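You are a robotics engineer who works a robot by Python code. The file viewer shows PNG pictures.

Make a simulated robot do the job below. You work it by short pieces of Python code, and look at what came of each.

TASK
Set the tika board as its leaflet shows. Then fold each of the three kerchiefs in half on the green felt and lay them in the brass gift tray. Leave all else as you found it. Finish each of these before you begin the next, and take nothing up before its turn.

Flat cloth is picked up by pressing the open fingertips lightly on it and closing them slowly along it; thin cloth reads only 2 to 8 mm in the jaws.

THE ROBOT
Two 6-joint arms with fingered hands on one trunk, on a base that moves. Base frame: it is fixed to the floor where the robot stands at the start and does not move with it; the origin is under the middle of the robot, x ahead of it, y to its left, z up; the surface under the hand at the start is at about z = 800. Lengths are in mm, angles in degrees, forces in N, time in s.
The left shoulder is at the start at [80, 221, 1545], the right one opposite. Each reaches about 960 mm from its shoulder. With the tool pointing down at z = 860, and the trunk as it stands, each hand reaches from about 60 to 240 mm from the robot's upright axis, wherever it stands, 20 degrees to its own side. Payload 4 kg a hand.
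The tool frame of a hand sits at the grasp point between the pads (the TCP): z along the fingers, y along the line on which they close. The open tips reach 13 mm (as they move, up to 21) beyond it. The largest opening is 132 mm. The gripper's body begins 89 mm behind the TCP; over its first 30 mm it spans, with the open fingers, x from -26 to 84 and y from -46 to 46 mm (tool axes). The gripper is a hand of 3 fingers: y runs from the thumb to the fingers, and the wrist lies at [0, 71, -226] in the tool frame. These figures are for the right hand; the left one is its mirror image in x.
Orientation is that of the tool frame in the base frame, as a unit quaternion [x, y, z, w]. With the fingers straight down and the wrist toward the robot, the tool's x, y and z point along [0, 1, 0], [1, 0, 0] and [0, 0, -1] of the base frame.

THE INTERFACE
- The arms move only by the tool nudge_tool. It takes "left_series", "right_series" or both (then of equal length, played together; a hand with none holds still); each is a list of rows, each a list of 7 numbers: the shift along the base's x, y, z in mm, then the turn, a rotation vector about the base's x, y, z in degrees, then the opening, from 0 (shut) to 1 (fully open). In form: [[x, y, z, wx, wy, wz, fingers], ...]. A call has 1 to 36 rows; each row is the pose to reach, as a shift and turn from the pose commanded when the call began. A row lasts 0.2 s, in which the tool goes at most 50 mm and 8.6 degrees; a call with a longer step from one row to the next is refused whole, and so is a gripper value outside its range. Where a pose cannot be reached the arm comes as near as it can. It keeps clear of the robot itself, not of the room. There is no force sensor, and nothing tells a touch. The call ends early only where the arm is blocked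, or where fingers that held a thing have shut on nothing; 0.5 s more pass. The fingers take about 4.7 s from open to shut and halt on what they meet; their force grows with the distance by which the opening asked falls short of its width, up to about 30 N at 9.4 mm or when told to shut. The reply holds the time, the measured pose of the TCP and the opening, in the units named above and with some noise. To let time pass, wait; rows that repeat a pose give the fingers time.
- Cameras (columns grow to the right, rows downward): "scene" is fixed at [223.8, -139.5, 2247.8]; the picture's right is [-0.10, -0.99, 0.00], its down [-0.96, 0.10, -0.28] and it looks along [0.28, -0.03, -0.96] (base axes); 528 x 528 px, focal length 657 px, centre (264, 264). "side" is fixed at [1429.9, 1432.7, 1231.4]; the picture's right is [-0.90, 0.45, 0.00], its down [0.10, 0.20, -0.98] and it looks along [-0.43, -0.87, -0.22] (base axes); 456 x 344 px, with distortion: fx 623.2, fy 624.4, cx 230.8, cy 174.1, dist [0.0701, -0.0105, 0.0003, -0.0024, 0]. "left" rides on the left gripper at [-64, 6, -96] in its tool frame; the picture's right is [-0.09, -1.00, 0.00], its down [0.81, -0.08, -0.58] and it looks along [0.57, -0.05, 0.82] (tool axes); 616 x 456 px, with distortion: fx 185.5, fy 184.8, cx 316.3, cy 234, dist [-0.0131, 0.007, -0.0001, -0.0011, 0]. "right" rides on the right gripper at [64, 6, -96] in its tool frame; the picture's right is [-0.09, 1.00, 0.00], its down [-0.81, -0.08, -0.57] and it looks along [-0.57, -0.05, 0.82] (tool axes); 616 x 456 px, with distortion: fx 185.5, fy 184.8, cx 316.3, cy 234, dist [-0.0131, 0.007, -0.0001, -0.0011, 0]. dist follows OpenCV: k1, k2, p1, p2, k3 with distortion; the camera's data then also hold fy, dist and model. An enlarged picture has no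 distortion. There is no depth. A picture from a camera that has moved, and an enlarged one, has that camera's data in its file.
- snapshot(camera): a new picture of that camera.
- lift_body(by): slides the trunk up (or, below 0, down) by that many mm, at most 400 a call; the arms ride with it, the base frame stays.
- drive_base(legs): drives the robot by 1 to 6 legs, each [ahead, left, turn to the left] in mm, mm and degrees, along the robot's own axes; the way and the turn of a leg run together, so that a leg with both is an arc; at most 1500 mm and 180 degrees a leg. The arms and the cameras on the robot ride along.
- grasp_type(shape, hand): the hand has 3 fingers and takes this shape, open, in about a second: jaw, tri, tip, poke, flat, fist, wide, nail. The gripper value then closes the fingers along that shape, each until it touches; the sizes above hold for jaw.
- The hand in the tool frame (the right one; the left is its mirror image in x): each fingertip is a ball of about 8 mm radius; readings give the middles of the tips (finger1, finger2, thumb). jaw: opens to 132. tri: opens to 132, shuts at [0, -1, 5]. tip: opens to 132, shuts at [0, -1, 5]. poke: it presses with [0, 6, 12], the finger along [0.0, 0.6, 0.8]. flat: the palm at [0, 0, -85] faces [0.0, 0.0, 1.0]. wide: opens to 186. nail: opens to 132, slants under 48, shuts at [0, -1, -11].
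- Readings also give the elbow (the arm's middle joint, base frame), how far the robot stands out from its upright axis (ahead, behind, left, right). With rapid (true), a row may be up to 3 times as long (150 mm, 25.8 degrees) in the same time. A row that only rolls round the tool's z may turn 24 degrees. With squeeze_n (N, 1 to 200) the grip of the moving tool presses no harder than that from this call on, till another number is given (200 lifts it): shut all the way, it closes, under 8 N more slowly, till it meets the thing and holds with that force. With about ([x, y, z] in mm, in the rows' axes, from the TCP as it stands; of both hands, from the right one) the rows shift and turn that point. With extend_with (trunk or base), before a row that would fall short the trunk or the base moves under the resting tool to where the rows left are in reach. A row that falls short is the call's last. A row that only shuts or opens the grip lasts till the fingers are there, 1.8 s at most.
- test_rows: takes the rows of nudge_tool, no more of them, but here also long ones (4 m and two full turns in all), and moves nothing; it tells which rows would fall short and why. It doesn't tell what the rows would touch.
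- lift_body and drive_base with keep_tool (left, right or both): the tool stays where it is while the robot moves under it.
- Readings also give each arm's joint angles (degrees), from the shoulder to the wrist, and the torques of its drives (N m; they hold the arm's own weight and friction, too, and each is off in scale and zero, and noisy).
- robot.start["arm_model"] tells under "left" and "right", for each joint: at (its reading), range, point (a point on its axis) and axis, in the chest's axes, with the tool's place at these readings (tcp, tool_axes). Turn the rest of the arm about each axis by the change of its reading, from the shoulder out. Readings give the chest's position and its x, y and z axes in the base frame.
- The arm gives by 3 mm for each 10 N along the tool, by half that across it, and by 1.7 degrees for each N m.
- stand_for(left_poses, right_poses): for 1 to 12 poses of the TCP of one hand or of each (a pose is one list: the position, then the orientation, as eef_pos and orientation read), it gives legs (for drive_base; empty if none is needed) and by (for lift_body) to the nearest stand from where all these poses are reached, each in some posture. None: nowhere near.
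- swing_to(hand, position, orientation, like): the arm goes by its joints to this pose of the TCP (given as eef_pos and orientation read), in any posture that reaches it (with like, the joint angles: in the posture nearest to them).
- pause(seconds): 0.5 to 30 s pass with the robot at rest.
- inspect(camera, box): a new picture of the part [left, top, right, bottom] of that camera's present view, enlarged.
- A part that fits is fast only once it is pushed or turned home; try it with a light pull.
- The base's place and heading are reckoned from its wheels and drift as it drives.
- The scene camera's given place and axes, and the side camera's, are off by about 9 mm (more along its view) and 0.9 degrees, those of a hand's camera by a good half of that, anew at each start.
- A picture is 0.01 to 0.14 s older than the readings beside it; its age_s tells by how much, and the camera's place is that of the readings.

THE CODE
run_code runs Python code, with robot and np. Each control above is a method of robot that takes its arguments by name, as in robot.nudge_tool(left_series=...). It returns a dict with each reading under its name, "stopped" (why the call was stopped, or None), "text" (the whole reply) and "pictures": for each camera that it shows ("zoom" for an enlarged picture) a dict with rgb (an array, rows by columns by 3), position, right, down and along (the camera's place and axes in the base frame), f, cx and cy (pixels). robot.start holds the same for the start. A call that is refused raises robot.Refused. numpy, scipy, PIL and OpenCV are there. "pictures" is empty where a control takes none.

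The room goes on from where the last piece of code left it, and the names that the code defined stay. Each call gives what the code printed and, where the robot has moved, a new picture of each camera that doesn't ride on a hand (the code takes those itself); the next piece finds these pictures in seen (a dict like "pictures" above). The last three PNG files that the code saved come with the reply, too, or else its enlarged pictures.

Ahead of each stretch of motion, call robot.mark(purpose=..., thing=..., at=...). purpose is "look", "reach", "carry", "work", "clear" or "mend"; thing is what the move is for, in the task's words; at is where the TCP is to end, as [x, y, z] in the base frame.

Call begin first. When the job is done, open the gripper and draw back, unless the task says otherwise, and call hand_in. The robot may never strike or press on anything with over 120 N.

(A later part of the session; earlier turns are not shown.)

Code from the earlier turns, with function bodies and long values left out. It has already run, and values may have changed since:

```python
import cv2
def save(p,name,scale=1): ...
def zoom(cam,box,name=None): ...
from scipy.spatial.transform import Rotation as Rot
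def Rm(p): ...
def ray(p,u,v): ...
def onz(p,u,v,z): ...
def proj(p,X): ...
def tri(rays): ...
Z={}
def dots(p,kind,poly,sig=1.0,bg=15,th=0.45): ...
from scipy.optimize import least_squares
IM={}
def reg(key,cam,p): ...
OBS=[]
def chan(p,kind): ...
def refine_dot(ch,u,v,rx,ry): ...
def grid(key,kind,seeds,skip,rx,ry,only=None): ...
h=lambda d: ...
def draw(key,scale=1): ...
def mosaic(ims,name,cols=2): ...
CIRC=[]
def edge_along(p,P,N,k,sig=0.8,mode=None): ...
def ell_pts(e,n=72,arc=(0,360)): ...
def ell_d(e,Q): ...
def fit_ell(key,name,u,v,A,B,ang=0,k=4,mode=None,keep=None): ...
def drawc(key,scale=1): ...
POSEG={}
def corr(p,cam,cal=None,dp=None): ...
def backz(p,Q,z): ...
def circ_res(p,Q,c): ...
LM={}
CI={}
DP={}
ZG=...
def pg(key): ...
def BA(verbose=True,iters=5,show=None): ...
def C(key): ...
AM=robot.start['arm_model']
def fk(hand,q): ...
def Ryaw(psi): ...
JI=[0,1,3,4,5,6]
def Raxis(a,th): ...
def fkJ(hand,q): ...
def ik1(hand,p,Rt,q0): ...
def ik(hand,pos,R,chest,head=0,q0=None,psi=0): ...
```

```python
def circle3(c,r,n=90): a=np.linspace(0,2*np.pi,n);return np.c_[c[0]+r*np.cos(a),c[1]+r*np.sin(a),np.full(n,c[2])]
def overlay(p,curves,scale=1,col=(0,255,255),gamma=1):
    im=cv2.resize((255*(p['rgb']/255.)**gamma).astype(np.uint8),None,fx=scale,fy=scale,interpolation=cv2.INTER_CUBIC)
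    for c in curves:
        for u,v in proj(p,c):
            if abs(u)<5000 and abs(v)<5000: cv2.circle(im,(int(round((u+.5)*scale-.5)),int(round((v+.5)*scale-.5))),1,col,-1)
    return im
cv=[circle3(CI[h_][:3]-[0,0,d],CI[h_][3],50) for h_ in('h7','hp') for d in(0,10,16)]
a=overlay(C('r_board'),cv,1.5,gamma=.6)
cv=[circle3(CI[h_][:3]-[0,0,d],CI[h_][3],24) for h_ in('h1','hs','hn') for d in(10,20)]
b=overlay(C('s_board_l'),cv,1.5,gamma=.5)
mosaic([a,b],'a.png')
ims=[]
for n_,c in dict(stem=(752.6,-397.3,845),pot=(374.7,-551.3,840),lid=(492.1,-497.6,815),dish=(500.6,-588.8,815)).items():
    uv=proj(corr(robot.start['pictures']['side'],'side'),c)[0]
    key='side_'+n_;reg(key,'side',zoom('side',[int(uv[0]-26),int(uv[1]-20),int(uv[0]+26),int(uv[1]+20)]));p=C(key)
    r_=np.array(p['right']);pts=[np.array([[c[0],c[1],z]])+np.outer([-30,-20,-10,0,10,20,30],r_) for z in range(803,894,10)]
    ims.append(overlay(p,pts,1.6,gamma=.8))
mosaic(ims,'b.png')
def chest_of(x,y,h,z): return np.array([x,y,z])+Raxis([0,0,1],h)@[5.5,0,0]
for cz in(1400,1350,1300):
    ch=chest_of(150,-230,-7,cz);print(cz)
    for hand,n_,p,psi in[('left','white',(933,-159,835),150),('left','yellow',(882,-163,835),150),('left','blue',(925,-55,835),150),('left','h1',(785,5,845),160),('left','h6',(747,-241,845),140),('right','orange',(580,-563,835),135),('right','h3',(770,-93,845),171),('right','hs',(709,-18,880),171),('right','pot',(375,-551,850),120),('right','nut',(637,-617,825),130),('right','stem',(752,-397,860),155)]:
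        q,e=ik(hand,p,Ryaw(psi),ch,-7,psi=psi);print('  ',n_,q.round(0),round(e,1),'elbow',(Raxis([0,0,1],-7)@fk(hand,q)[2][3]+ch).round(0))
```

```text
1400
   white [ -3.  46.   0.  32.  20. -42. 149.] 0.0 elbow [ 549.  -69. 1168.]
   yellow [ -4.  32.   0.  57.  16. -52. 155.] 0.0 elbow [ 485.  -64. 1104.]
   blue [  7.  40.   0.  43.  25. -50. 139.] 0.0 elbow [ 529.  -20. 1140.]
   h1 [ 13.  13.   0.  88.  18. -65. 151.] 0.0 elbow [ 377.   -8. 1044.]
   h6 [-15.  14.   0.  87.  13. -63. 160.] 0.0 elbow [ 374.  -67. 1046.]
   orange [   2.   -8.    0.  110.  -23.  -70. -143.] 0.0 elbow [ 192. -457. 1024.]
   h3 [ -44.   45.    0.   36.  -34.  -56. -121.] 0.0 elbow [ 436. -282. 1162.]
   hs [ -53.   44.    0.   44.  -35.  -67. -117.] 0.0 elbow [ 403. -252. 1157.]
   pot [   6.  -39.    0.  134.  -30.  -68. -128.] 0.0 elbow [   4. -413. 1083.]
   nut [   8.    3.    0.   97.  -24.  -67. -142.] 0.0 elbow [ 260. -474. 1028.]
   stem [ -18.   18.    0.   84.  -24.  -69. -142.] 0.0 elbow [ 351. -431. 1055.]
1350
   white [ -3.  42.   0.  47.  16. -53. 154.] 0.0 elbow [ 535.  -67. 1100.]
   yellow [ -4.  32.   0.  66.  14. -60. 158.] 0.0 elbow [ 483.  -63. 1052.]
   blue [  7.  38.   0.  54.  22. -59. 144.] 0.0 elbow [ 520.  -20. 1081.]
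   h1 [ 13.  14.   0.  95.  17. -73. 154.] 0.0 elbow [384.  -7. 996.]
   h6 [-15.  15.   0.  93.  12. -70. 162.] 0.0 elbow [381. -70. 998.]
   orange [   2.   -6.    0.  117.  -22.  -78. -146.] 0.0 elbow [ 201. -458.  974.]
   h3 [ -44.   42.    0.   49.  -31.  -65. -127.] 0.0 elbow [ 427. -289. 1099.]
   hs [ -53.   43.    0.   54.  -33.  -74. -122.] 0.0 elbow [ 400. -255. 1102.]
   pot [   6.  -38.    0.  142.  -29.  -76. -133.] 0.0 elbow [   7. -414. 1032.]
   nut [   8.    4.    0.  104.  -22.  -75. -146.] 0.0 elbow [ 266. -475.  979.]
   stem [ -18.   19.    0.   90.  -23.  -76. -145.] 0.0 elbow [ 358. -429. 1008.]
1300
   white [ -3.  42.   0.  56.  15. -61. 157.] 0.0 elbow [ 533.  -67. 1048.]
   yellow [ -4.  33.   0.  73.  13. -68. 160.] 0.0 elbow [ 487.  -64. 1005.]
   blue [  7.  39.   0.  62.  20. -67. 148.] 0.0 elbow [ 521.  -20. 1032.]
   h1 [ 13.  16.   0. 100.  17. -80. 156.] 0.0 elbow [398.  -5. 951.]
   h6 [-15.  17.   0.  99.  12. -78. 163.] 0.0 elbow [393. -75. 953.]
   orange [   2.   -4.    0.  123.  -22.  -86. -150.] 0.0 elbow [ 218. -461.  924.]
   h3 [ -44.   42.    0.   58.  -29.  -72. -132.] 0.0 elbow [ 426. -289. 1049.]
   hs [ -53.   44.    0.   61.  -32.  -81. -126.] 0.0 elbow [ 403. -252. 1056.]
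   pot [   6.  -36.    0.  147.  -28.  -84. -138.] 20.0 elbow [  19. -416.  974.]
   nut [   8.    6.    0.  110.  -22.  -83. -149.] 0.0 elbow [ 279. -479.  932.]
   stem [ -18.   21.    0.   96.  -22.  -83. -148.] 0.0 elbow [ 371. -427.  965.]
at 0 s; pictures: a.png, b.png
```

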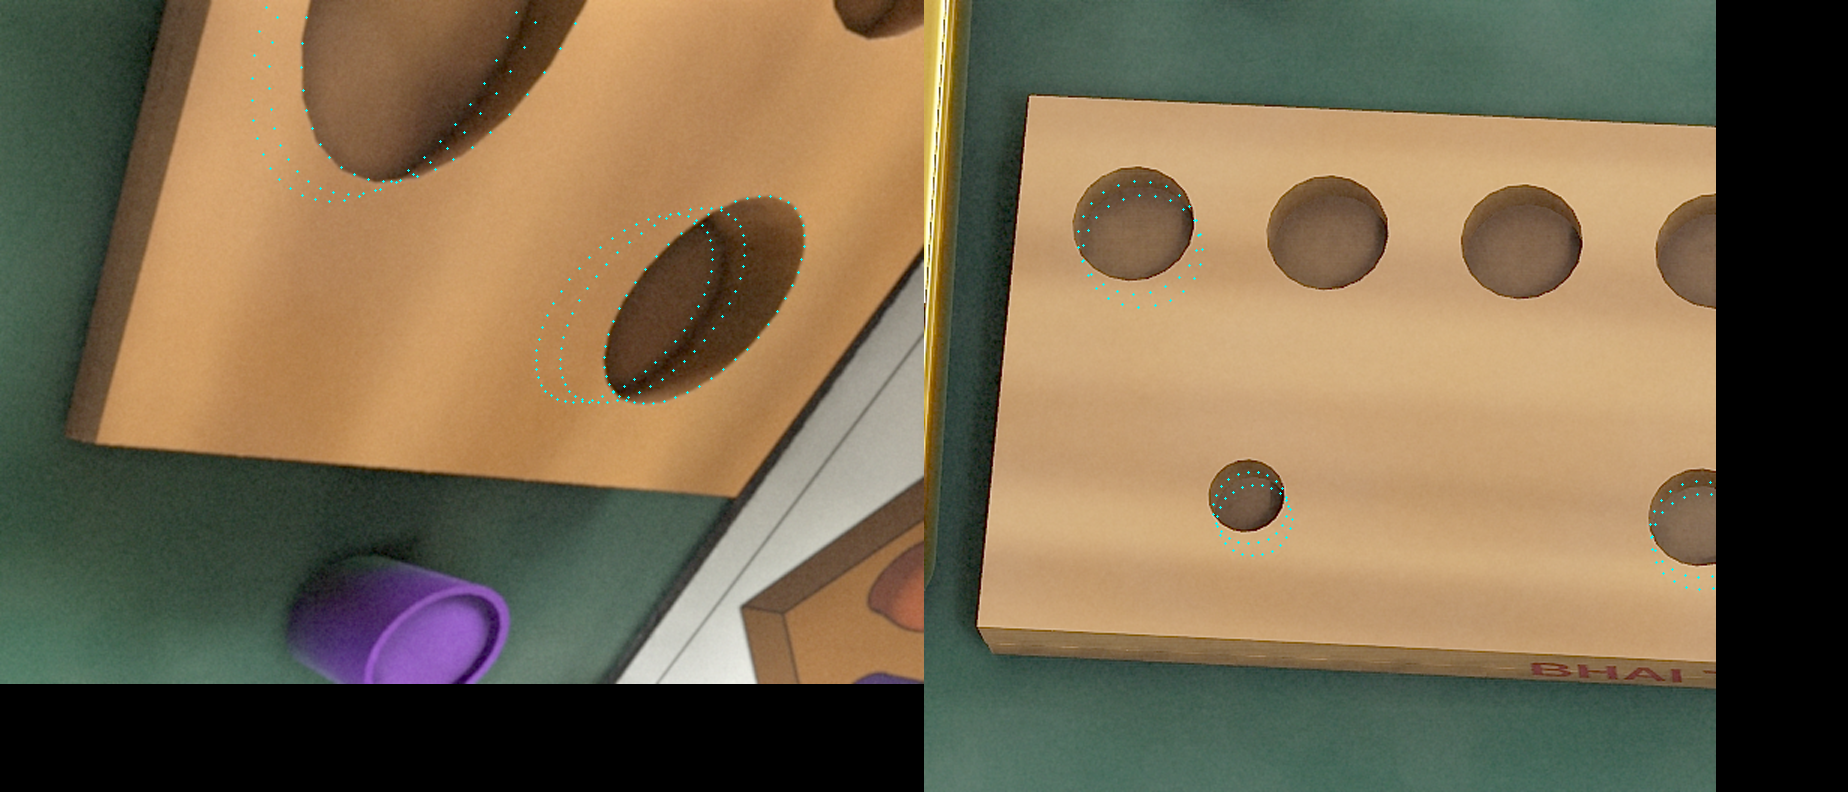

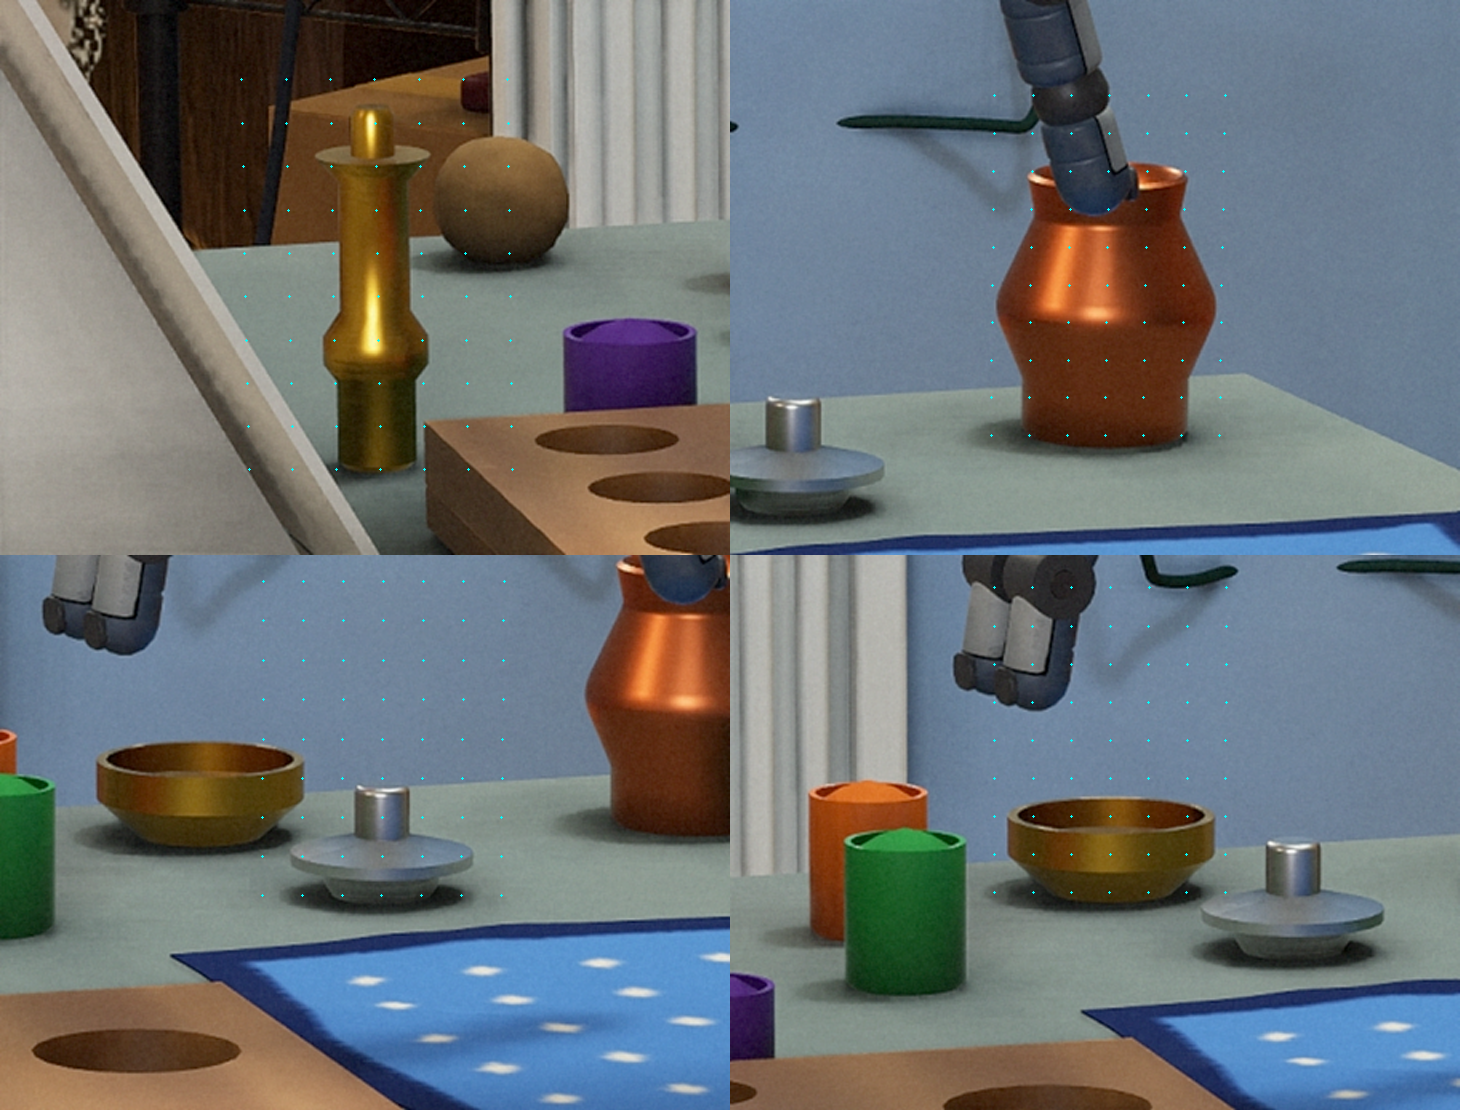

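```python
print('cabinet foot',onz(C('side_under'),625/2,402/2,0),onz(C('side_under'),808/2,510/2,0))
ch=chest_of(130,-230,-7,1380)
for hand,n_,p,psi in[('left','white',(933,-159,830),150),('left','yellow',(882,-163,835),150),('left','h6',(747,-241,845),140),('right','h3',(770,-93,845),171),('right','hs',(709,-18,860),171),('right','pot',(375,-551,850),120)]:
    q,e=ik(hand,p,Ryaw(psi),ch,-7,psi=psi);print('  ',n_,q.round(0),round(e,1))
LAST=robot.start
def pose_of(r,hand): return np.array(r[hand+'_eef_pos'],float),Rot.from_quat(r[hand+'_orientation']).as_matrix()
def Rof(w): return Rot.from_rotvec(np.radians([w[4],w[5],0])).as_matrix()@Ryaw(w[3])
def wp_of(p,R,g):
    z=-R[:,2];ax=np.cross([0,0,1],z);s=np.linalg.norm(ax);tv=ax/max(s,1e-9)*np.arcsin(min(s,1))
    R0=Rot.from_rotvec(-tv).as_matrix()@R
    return np.r_[p,np.degrees(np.arctan2(R0[1,1],R0[0,1])),np.degrees(tv[:2]),g]
CMD={h_:wp_of(*pose_of(LAST,h_),132) for h_ in('left','right')}
for h_ in CMD: CMD[h_][3:6]=0
def W(x,y,z,yaw,g,tx=0,ty=0): return np.array([x,y,z,yaw,tx,ty,g],float)
def plan(start,wps,v=40,rad=25,wmax=7.5,n=None,gmax=12):
    P=[np.array(start,float)]+[np.array(w,float) for w in wps]
    def L(a,b): d=b-a;return max(np.linalg.norm(d[:3])/v,np.linalg.norm(d[3:6])/wmax,abs(d[6])/gmax,1e-6)
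    D=[P[0]]
    for i in range(1,len(P)-1):
        a,b,c=P[i-1],P[i],P[i+1];la=max(np.linalg.norm((b-a)[:3]),1e-6);lc=max(np.linalg.norm((c-b)[:3]),1e-6)
        r=rad[i-1] if hasattr(rad,'__len__') else rad
        A=b+(a-b)*min(.5,r/la);Cc=b+(c-b)*min(.5,r/lc)
        for t in np.linspace(0,1,12): D.append((1-t)**2*A+2*t*(1-t)*b+t*t*Cc)
    D.append(P[-1]);D=np.array(D);s=np.r_[0,np.cumsum([L(D[i],D[i+1]) for i in range(len(D)-1)])]
    ramp=min(3.,max(1.,np.sqrt(3*s[-1])));N=n or max(1,int(np.ceil(s[-1]+ramp)))
    tt=np.linspace(0,N,2000);vel=np.minimum(1,np.minimum(tt,N-tt)/min(ramp,N/2));cs=np.cumsum(vel);cs*=s[-1]/cs[-1]
    ss=np.interp(np.arange(1,N+1),tt,cs)
    return np.array([np.interp(ss,s,D[:,j]) for j in range(7)]).T
def torows(hand,T):
    c=CMD[hand];R0=Rof(c)
    return [[*map(float,w[:3]-c[:3]),*map(float,np.degrees(Rot.from_matrix(Rof(w)@R0.T).as_rotvec())),float(np.clip(w[6]/132,0,1))] for w in T]
def report(r,hands=('left','right')):
    print('t',r['time_s'],'stopped',r['stopped'])
    for h_ in hands:
        m=wp_of(*pose_of(r,h_),r[h_+'_gripper_width']);print(h_,'meas',m,'err',(m-CMD[h_])[:6],'q',np.round(r[h_+'_joint angles']),'tq',r[h_+'_joint torques'])
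def run(left=None,right=None,test=False,**kw):
    global LAST
    T={k:np.atleast_2d(v) for k,v in dict(left=left,right=right).items() if v is not None};N=max(len(t) for t in T.values())
    T={k:np.vstack([t]+[t[-1:]]*(N-len(t))) for k,t in T.items()}
    if test:
        r=robot.test_rows(**{k+'_series':torows(k,t[:36]) for k,t in T.items()});print(N,r['text']);return r
    for i in range(0,N,36):
        r=robot.nudge_tool(**{k+'_series':torows(k,t[i:i+36]) for k,t in T.items()},**kw);LAST=r
        if r['stopped']:
            print(r['text']);return r
        for k,t in T.items(): CMD[k]=t[i:i+36][-1].copy()
    report(r,T.keys());return r
TL=plan(CMD['left'],[W(545,300,925,85,90),W(472,421,1110,157,46)],rad=60,n=28)
TR=plan(CMD['right'],[W(520,-300,925,85,90),W(462,-235,1110,142,46)],rad=60,n=28)
run(TL,TR,test=True);print(np.abs(np.diff(TL,axis=0)).max(0))
```

```text
cabinet foot [ -829.4  -1473.89     0.  ] [-760.98 -840.24    0.  ]
   white [ -2.  56.   0.  14.  24. -35. 144.] 0.0
   yellow [ -3.  36.   0.  53.  16. -52. 155.] 0.0
   h6 [-14.  17.   0.  85.  13. -65. 159.] 0.0
   h3 [ -43.   49.    0.   31.  -34.  -55. -122.] 0.0
   hs [ -52.   48.    0.   35.  -36.  -63. -115.] 0.0
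   pot [   4.  -35.    0.  135.  -30.  -74. -130.] 0.0
28 every row is in reach
left fingertips at the last pose, as now bent (base frame): [[406.0, 461.0, 1107.0], [397.0, 439.0, 1107.0], [538.0, 392.0, 1108.0]]
right fingertips at the last pose, as now bent (base frame): [[395.0, -198.0, 1106.0], [410.0, -180.0, 1106.0], [520.0, -281.0, 1107.0]]
[ 6.37 10.55 16.14  6.28  0.    0.    3.84]
at 0 s; pictures: scene, side
```

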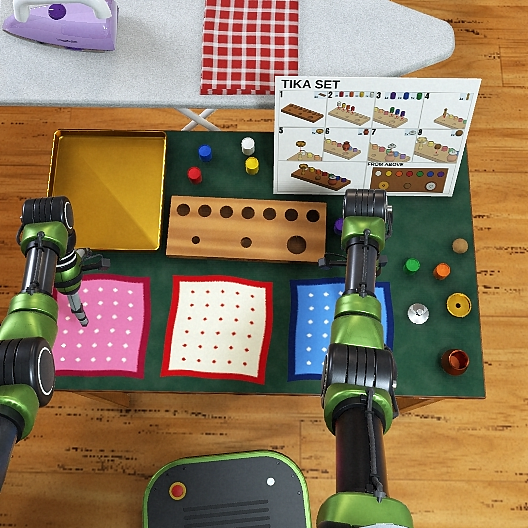

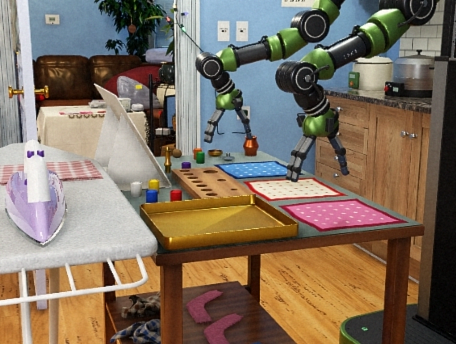

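```python
robot.mark(purpose='reach',thing='orange colour pot',at=[480,-520,945])
r=run(TL,TR)
print(r['chest position'],r['left_fingertips'],r['right_fingertips'])
pl=robot.snapshot(camera='left')['pictures']['left'];pr=robot.snapshot(camera='right')['pictures']['right']
mosaic([pl['rgb'],pr['rgb']],'a.png')
print(pl['position'],pr['position'])
```

```text
t 7.2 stopped None
left meas [ 469.3   421.7  1112.2   156.9    -0.19    0.29   45.7 ] err [-2.7   0.7   2.2  -0.1  -0.19  0.29] q [ 35.   8.   0. 116.  34. -99. 135.] tq [0.35, 10.49, -1.41, 7.75, 0.3, 0.4, 0.27]
right meas [ 460.4  -234.9  1111.2   142.1    -0.31    0.11   46.9 ] err [-1.6   0.1   1.2   0.1  -0.31  0.11] q [  -5.   -2.    0.  128.  -26.  -94. -146.] tq [0.17, 6.83, -0.17, 7.55, -0.38, 0.52, 0.12]
[2.7, 0.9, 1545.2] [[-12.0, 30.9, 6.3], [12.0, 31.0, 6.2], [-0.4, -31.8, 4.5]] [[12.0, 31.3, 4.8], [-11.9, 30.8, 4.7], [-0.5, -31.7, 4.5]]
[ 489.3  483.1 1207.6] [ 415.9 -280.7 1208.3]
at 7 s; pictures: scene, side, a.png
```

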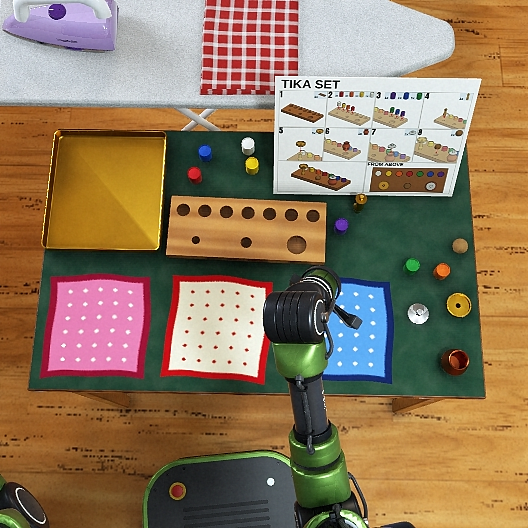

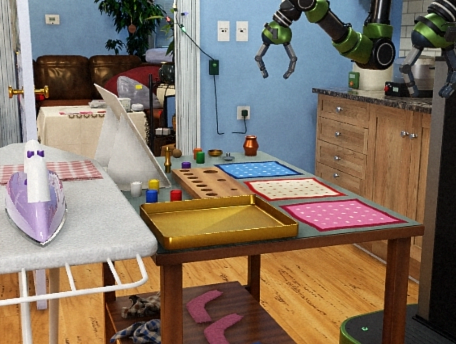

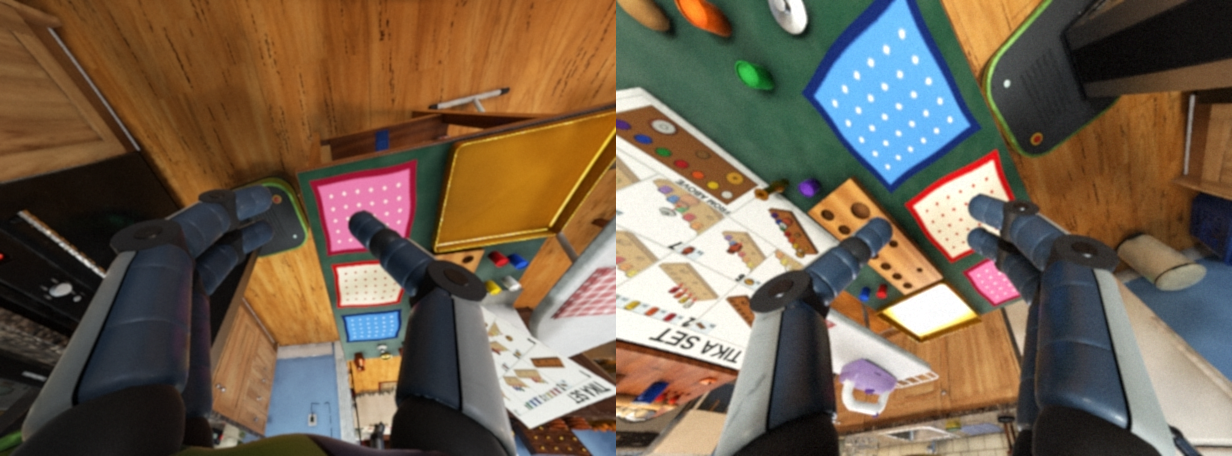

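```python
SIZE=dict(scene=(528,528),side=(456,344),left=(616,456),right=(616,456))
NK=[0]
def look(cam,pts,margin=12,group=None,minw=None,full=None):
    full=full or robot.snapshot(camera=cam)['pictures'][cam]
    uv=proj(corr(full,cam),pts);Wd,H=SIZE[cam];lo=uv.min(0)-margin;hi=uv.max(0)+margin;c=(lo+hi)/2
    w=min(Wd,max(hi[0]-lo[0],(hi[1]-lo[1])*Wd/H,minw or Wd/6));h_=w*H/Wd
    x0=np.clip(c[0]-w/2,0,Wd-w);y0=np.clip(c[1]-h_/2,0,H-h_)
    p=zoom(cam,[int(x0),int(y0),int(x0+w),int(y0+h_)]);NK[0]+=1;key=f'{cam}#{NK[0]}';reg(key,cam,p)
    if cam in('left','right'): POSEG[key]=group or f"{cam}@{LAST['time_s']}"
    return key
def auto_dots(key,kind,tol=4):
    p=C(key);ch=chan(p,kind);im=p['rgb'].astype(float);H,Wd=ch.shape;res=[]
    for i in range(6):
        for j in range(5):
            l=f'{kind}{i}{j}'
            if l not in LM: continue
            q=proj(p,circle3(LM[l],11,17));uv=proj(p,LM[l])[0]
            if q.min()<2 or q[:,0].max()>Wd-3 or q[:,1].max()>H-3: continue
            rx,ry=(q.max(0)-q.min(0))/2;n_=refine_dot(ch,*uv,rx*.85,ry*.85)
            if n_ is None or not np.isfinite(n_).all(): continue
            q=np.clip(q+np.array(n_)-uv,0,[Wd-1,H-1]);ring=im[q[:,1].astype(int),q[:,0].astype(int)]
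            ok={'pink':(ring[:,0]>ring[:,1]+15)&(ring[:,0]>110),'blue':(ring[:,2]>ring[:,0]+50)&(ring[:,2]>120),'cream':(ring[:,0]>120)&(ring[:,1]>110)}[kind].all()
            con=ch[int(n_[1]),int(n_[0])]-ch[q[:,1].astype(int),q[:,0].astype(int)].mean()
            d=onz(p,*n_,LM[l][2])-LM[l]
            if ok and con>25: res.append((l,n_,d))
    if not res: return 0
    md=np.median([d for _,_,d in res],0);res=[r_ for r_ in res if np.linalg.norm(r_[2]-md)<tol]
    for l,n_,d in res: OBS.append((key,l,n_[0],n_[1],.6))
    return len(res),md[:2]
def dotpts(kind): return np.array([LM[l] for l in LM if l.startswith(kind) and l[-1].isdigit()])
def auto_circ(key,name,mode=1,k=5,minpts=25,c=None,add=True):
    p=C(key);c=(CI[name] if c is None else c).copy();c0=c.copy()
    for kk in(k,max(2,k/2),2):
        P=proj(p,circle3(c,c[3],73))[:-1];P2=proj(p,circle3(c,c[3]+.2,73))[:-1];T=np.roll(P,-1,0)-np.roll(P,1,0);N=np.c_[T[:,1],-T[:,0]];N/=np.linalg.norm(N,axis=1)[:,None];N*=np.sign((N*(P2-P)).sum(1))[:,None]
        Q,s=edge_along(p,P,N,kk,mode=mode)
        if len(Q)<minpts: return None
        Q=Q[s>.4*np.percentile(s,75)]
        f=least_squares(lambda x:circ_res(p,Q,np.r_[x,c[2:]]),c[:2],loss='cauchy',f_scale=.7);c[:2]=f.x;Q=Q[np.abs(f.fun)<1.5]
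    if len(Q)<minpts: return None
    if add: CIRC.append((key,name,Q))
    return len(Q),(c-c0)[:2]
for kind in('pink','cream','blue'):
    k=look('scene',dotpts(kind),20);print(k,kind,auto_dots(k,kind))
k=look('side',dotpts('cream'),10);print(k,auto_dots(k,'cream'))
for kind in ('cream',):
    for o in OBS:
        if o[0]=='s_cream' and o[1] not in LM: LM[o[1]]=onz(C('s_cream'),o[2],o[3],804.1)
k=look('side',dotpts('cream'),10);print(k,auto_dots(k,'cream'))
ks=[]
for cam in('left','right'):
    for kind in('pink','cream','blue'):
        k=look(cam,dotpts(kind),10);print(k,kind,auto_dots(k,kind));ks.append(k)
k=look('right',np.array([CI[n][:3] for n in ZG['top']]),12);ks.append(k)
for n_ in('h7','h6','hp','h1','h2','hs'): print(n_,auto_circ(k,n_,k=6))
k=look('scene',np.array([[752,-397,885],[752,-397,803],CI['purple'][:3]]));print(auto_circ(k,'purple',mode=-1,k=3));ks.append(k);KSTEM=k
mosaic([draw(k) for k in ks[:6]]+[drawc(k) for k in ks[6:]],'a.png',3)
BA(show=['h1','h7','white','orange','purple']+list(set(POSEG.values())))
```

```text
scene#1 pink (30, array([ 0.02, -0.  ]))
scene#2 cream (15, array([-0.  ,  0.02]))
scene#3 blue (14, array([0.06, 0.13]))
side#4 (15, array([-0.24, -0.25]))
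side#5 (30, array([-0.07, -0.09]))
left#6 pink (19, array([-2.01,  3.9 ]))
left#7 cream (26, array([-1.79,  2.75]))
left#8 blue (30, array([-1.98,  0.78]))
right#9 pink (10, array([0.97, 2.68]))
right#10 cream (15, array([0.97, 2.99]))
right#11 blue (29, array([0.85, 3.02]))
h7 (72, array([1.33, 2.79]))
h6 (72, array([1.35, 2.9 ]))
hp (72, array([1.03, 2.84]))
h1 (72, array([1.48, 3.3 ]))
h2 (72, array([1.43, 3.28]))
hs (72, array([1.24, 3.22]))
(71, array([-0.02,  0.04]))
cost 142.6 step 0.001 {'priorleft': 1.03, 'priorright': 0.97, 'c side_pots white': 1.41, 'c side_pots blue': 1.18, 'c side_pots red': 1.32}
scene [-5.51  2.56 -2.84  0.24 -0.41 -0.08] [2.18 2.58 2.46 0.1  0.08 0.05]
side [-1.41  2.64  9.05  0.15 -0.25 -0.42] [1.72 2.28 1.77 0.02 0.06 0.04]
left [3.24 5.12 2.47 0.24 0.06 0.41] [0.57 1.38 1.89 0.09 0.1  0.09]
right [ 0.94 -0.32  2.62 -0.12  0.34 -0.71] [0.42 1.35 1.88 0.08 0.08 0.08]
left@7.2 [ 0.08 -0.05  0.02  0.02  0.01 -0.01] [0.49 0.49 0.42 0.09 0.09 0.08]
right@7.2 [-0.05 -0.02  0.    0.02  0.05  0.02] [0.49 0.49 0.39 0.08 0.08 0.07]
h1 [784.39   7.85 829.26  15.49] [0.46 0.42 2.28 0.07]
h7 [ 739.61 -288.88  829.26   15.49] [0.52 0.45 2.28 0.05]
orange [ 579.93 -561.17  839.26   15.07] [0.63 0.63 2.29 0.06]
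purple [ 709.21 -350.42  839.28   15.01] [0.52 0.47 2.29 0.04]
white [ 933.   -156.15  839.26   15.02] [0.63 0.54 2.29 0.07]
dots z 803.86 0.16
at 7 s; pictures: a.png
```

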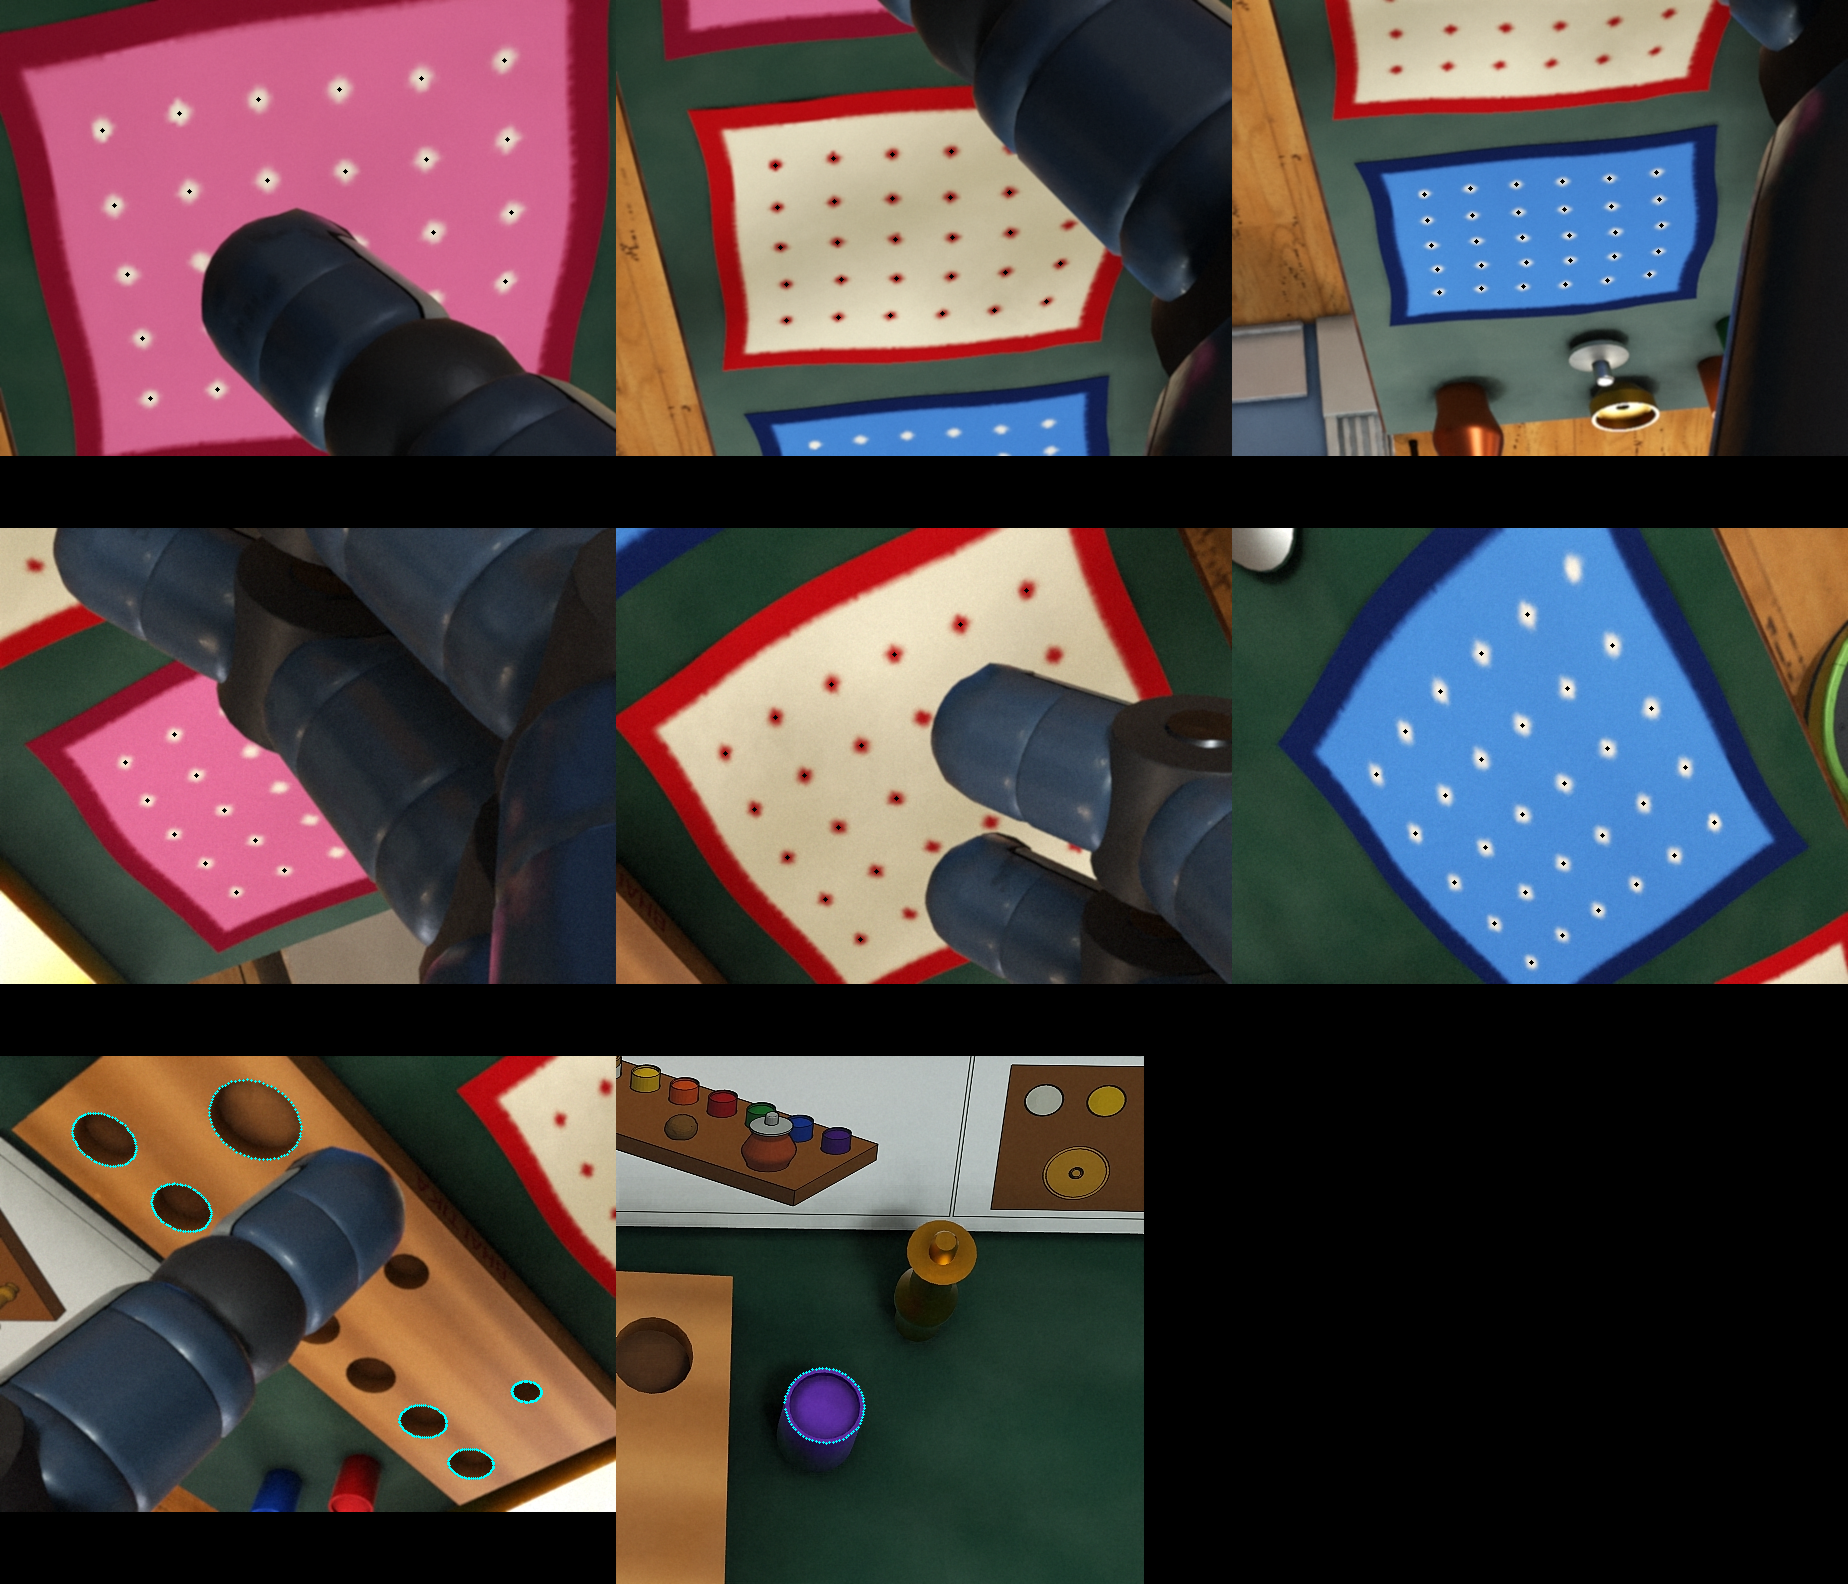

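```python
TIP0={'open':np.array([[12,74,5],[-12,74,5],[0,-75,4.]])}
def tips_world(r,hand,tips=None):
    p,R=pose_of(r,hand);return p+np.array(r[hand+'_fingertips'] if tips is None else tips)@R.T
def sph(p,c,r=8,n=36):
    d=c-p['position'];D=np.linalg.norm(d);d/=D;a=np.cross(d,[0,0,1.]) if abs(d[2])<.99 else np.cross(d,[1.,0,0]);a/=np.linalg.norm(a);b=np.cross(d,a);t=np.linspace(0,2*np.pi,n)
    return c-d*r*r/D+r*np.sqrt(1-(r/D)**2)*(np.outer(np.cos(t),a)+np.outer(np.sin(t),b))
ims=[]
for key in('side_pot','side_dish'):
    p=C(key);ims.append(overlay(p,[sph(p,c) for c in tips_world(robot.start,'right',TIP0['open'])],1.35))
p=C('side_blue');ims.append(overlay(p,[sph(p,c) for c in tips_world(robot.start,'left',TIP0['open'])],1.35))
T46=np.array([[12,31,5],[-12,31,5],[0,-31.8,4.5]])
for hand in('left','right'):
    k=look(hand,tips_world(LAST,hand,T46),25);p=C(k);ims.append(overlay(p,[sph(p,c) for c in tips_world(LAST,hand,T46)],1,gamma=.7))
k=look('side',tips_world(LAST,'right',T46),10);p=C(k);ims.append(overlay(p,[sph(p,c) for c in tips_world(LAST,'right',T46)],1.35))
mosaic(ims,'a.png',3)
```

```text
at 7 s; pictures: a.png
```

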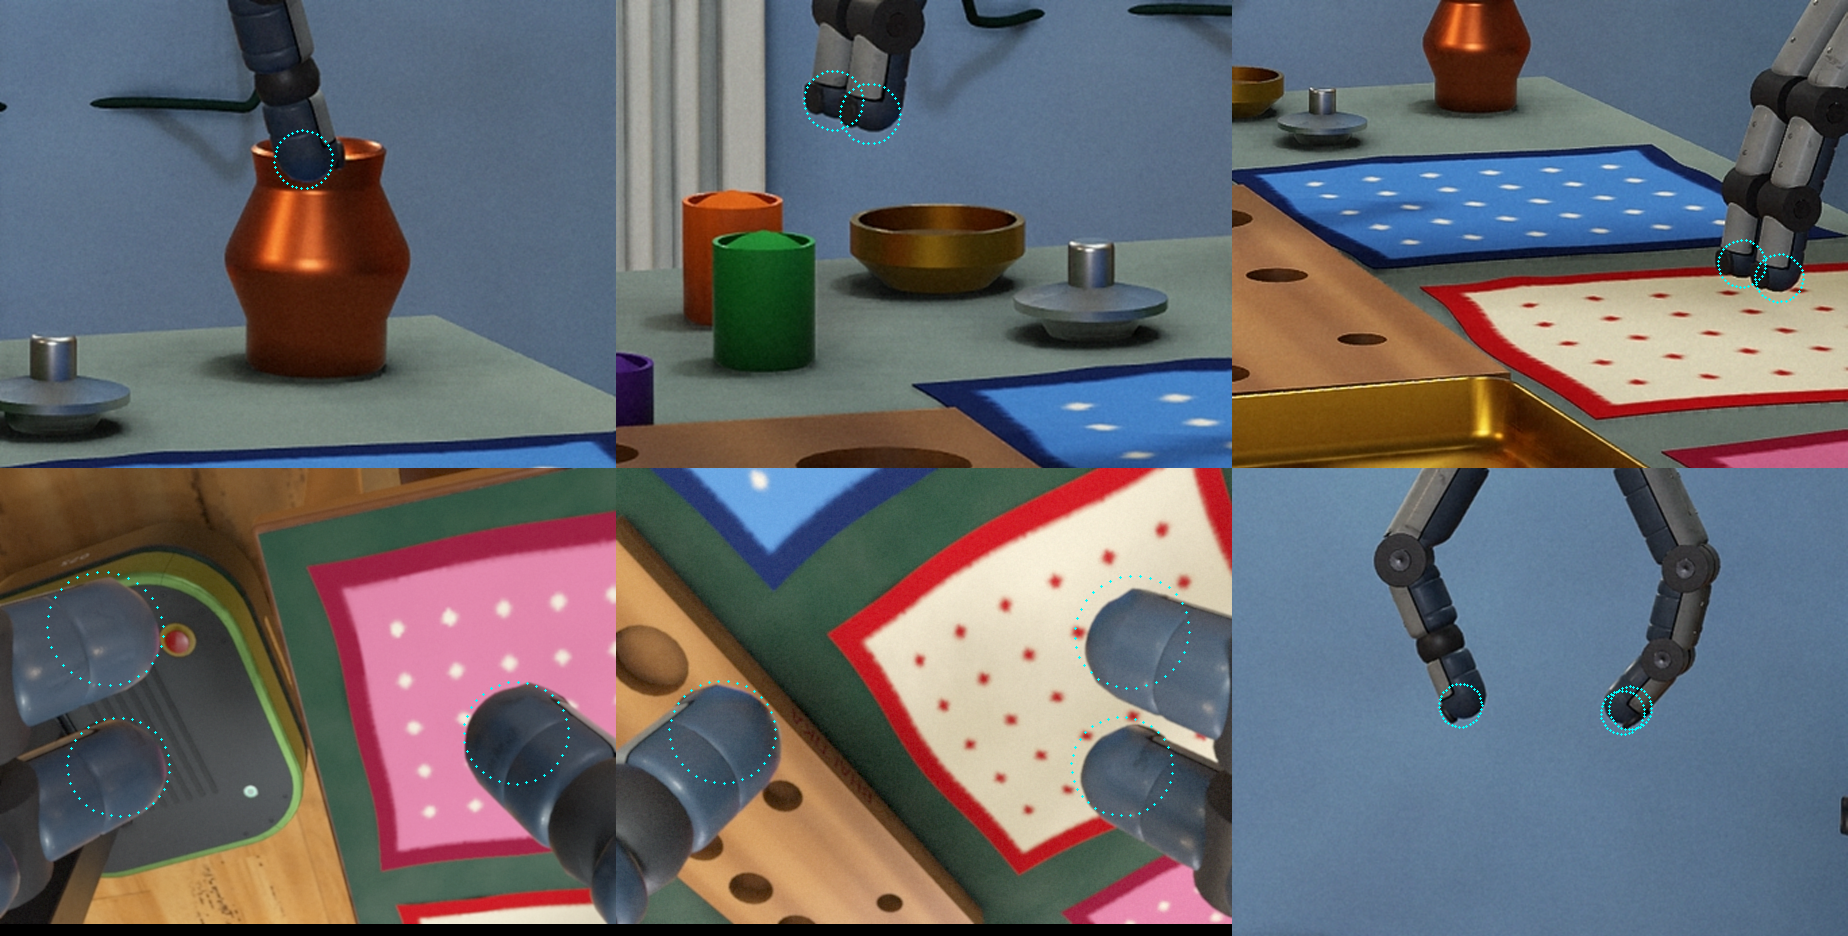

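```python
def resync(r):
    global LAST
    LAST=r
    for h_ in CMD:
        m=wp_of(*pose_of(r,h_),CMD[h_][6])
        m[3]+=360*np.round((CMD[h_][3]-m[3])/360);m[4:6]=CMD[h_][4:6];CMD[h_]=m
robot.mark(purpose='reach',thing='orange colour pot',at=[580,-520,945])
r=robot.drive_base(legs=[[160,-220,-7]]);print(r['text'])
if not r['stopped']:
    r=robot.lift_body(by=-165);print(r['text'])
resync(r);print(CMD)
pl=robot.snapshot(camera='left')['pictures']['left'];pr=robot.snapshot(camera='right')['pictures']['right']
mosaic([pl['rgb'],pr['rgb']],'a.png')
```

```text
time_s: 10.1
left_eef_pos: [664.9, 128.6, 1111.7]
left_orientation: [-0.498, 0.867, 0.0, -0.001]
left_gripper_width: 45.7
left_shape: jaw
left_fingertips: [[-12.0, 30.9, 6.3], [12.0, 31.0, 6.2], [-0.4, -31.8, 4.5]]
left_joint angles: [35.2, 8.0, 0.0, 115.9, 33.5, -98.4, 134.5]
left_joint torques: [-0.16, 11.34, -1.78, 7.44, 0.26, 0.52, 0.29]
left_elbow: [333.0, 21.0, 1179.0]
right_eef_pos: [572.4, -520.8, 1111.5]
right_orientation: [-0.381, 0.925, 0.0, 0.0]
right_gripper_width: 47.1
right_shape: jaw
right_fingertips: [[12.0, 31.3, 4.8], [-11.9, 30.8, 4.7], [-0.5, -31.7, 4.5]]
right_joint angles: [-5.1, -2.2, 0.0, 127.9, -26.0, -93.6, -146.2]
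right_joint torques: [-0.09, 8.33, -0.17, 7.16, -0.52, 0.56, 0.24]
right_elbow: [221.0, -460.0, 1169.0]
trunk travel left (down, up): [-798.0, 42.0]
robot x, y, heading: [144.1, -230.3, -7.3]
stands out: [540.0, 290.0, 510.0, 310.0]
chest position: [148.2, -229.1, 1545.2]
chest axes: [[0.9919, -0.1268, -0.0013], [0.1268, 0.9919, -0.001], [0.0015, 0.0008, 1.0]]
time_s: 12.6
left_eef_pos: [665.1, 127.7, 948.0]
left_orientation: [-0.497, 0.868, 0.001, 0.0]
left_gripper_width: 45.7
left_shape: jaw
left_fingertips: [[-12.0, 30.9, 6.3], [12.0, 31.0, 6.2], [-0.4, -31.8, 4.5]]
left_joint angles: [35.1, 8.1, 0.0, 116.1, 33.5, -98.6, 134.6]
left_joint torques: [0.9, 10.99, -1.52, 7.28, 0.35, 0.5, 0.22]
left_elbow: [333.0, 21.0, 1014.0]
right_eef_pos: [572.5, -521.8, 947.2]
right_orientation: [-0.381, 0.925, 0.0, 0.0]
right_gripper_width: 47.1
right_shape: jaw
right_fingertips: [[12.0, 31.3, 4.8], [-11.9, 30.8, 4.7], [-0.5, -31.7, 4.5]]
right_joint angles: [-5.0, -2.2, 0.0, 128.0, -26.0, -93.8, -146.3]
right_joint torques: [-0.16, 7.36, -0.33, 8.05, -0.41, 0.42, 0.21]
right_elbow: [221.0, -460.0, 1004.0]
trunk travel left (down, up): [-633.0, 207.0]
robot x, y, heading: [144.1, -230.3, -7.3]
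stands out: [540.0, 290.0, 510.0, 310.0]
chest position: [148.7, -229.9, 1380.1]
chest axes: [[0.9919, -0.1269, -0.0019], [0.1269, 0.9919, -0.0005], [0.0019, 0.0003, 1.0]]
{'left': array([665.1 , 127.7 , 948.  , 149.59,   0.  ,   0.  ,  46.  ]), 'right': array([ 572.5 , -521.8 ,  947.2 ,  134.77,    0.  ,    0.  ,   46.  ])}
at 13 s; pictures: scene, side, a.png
```

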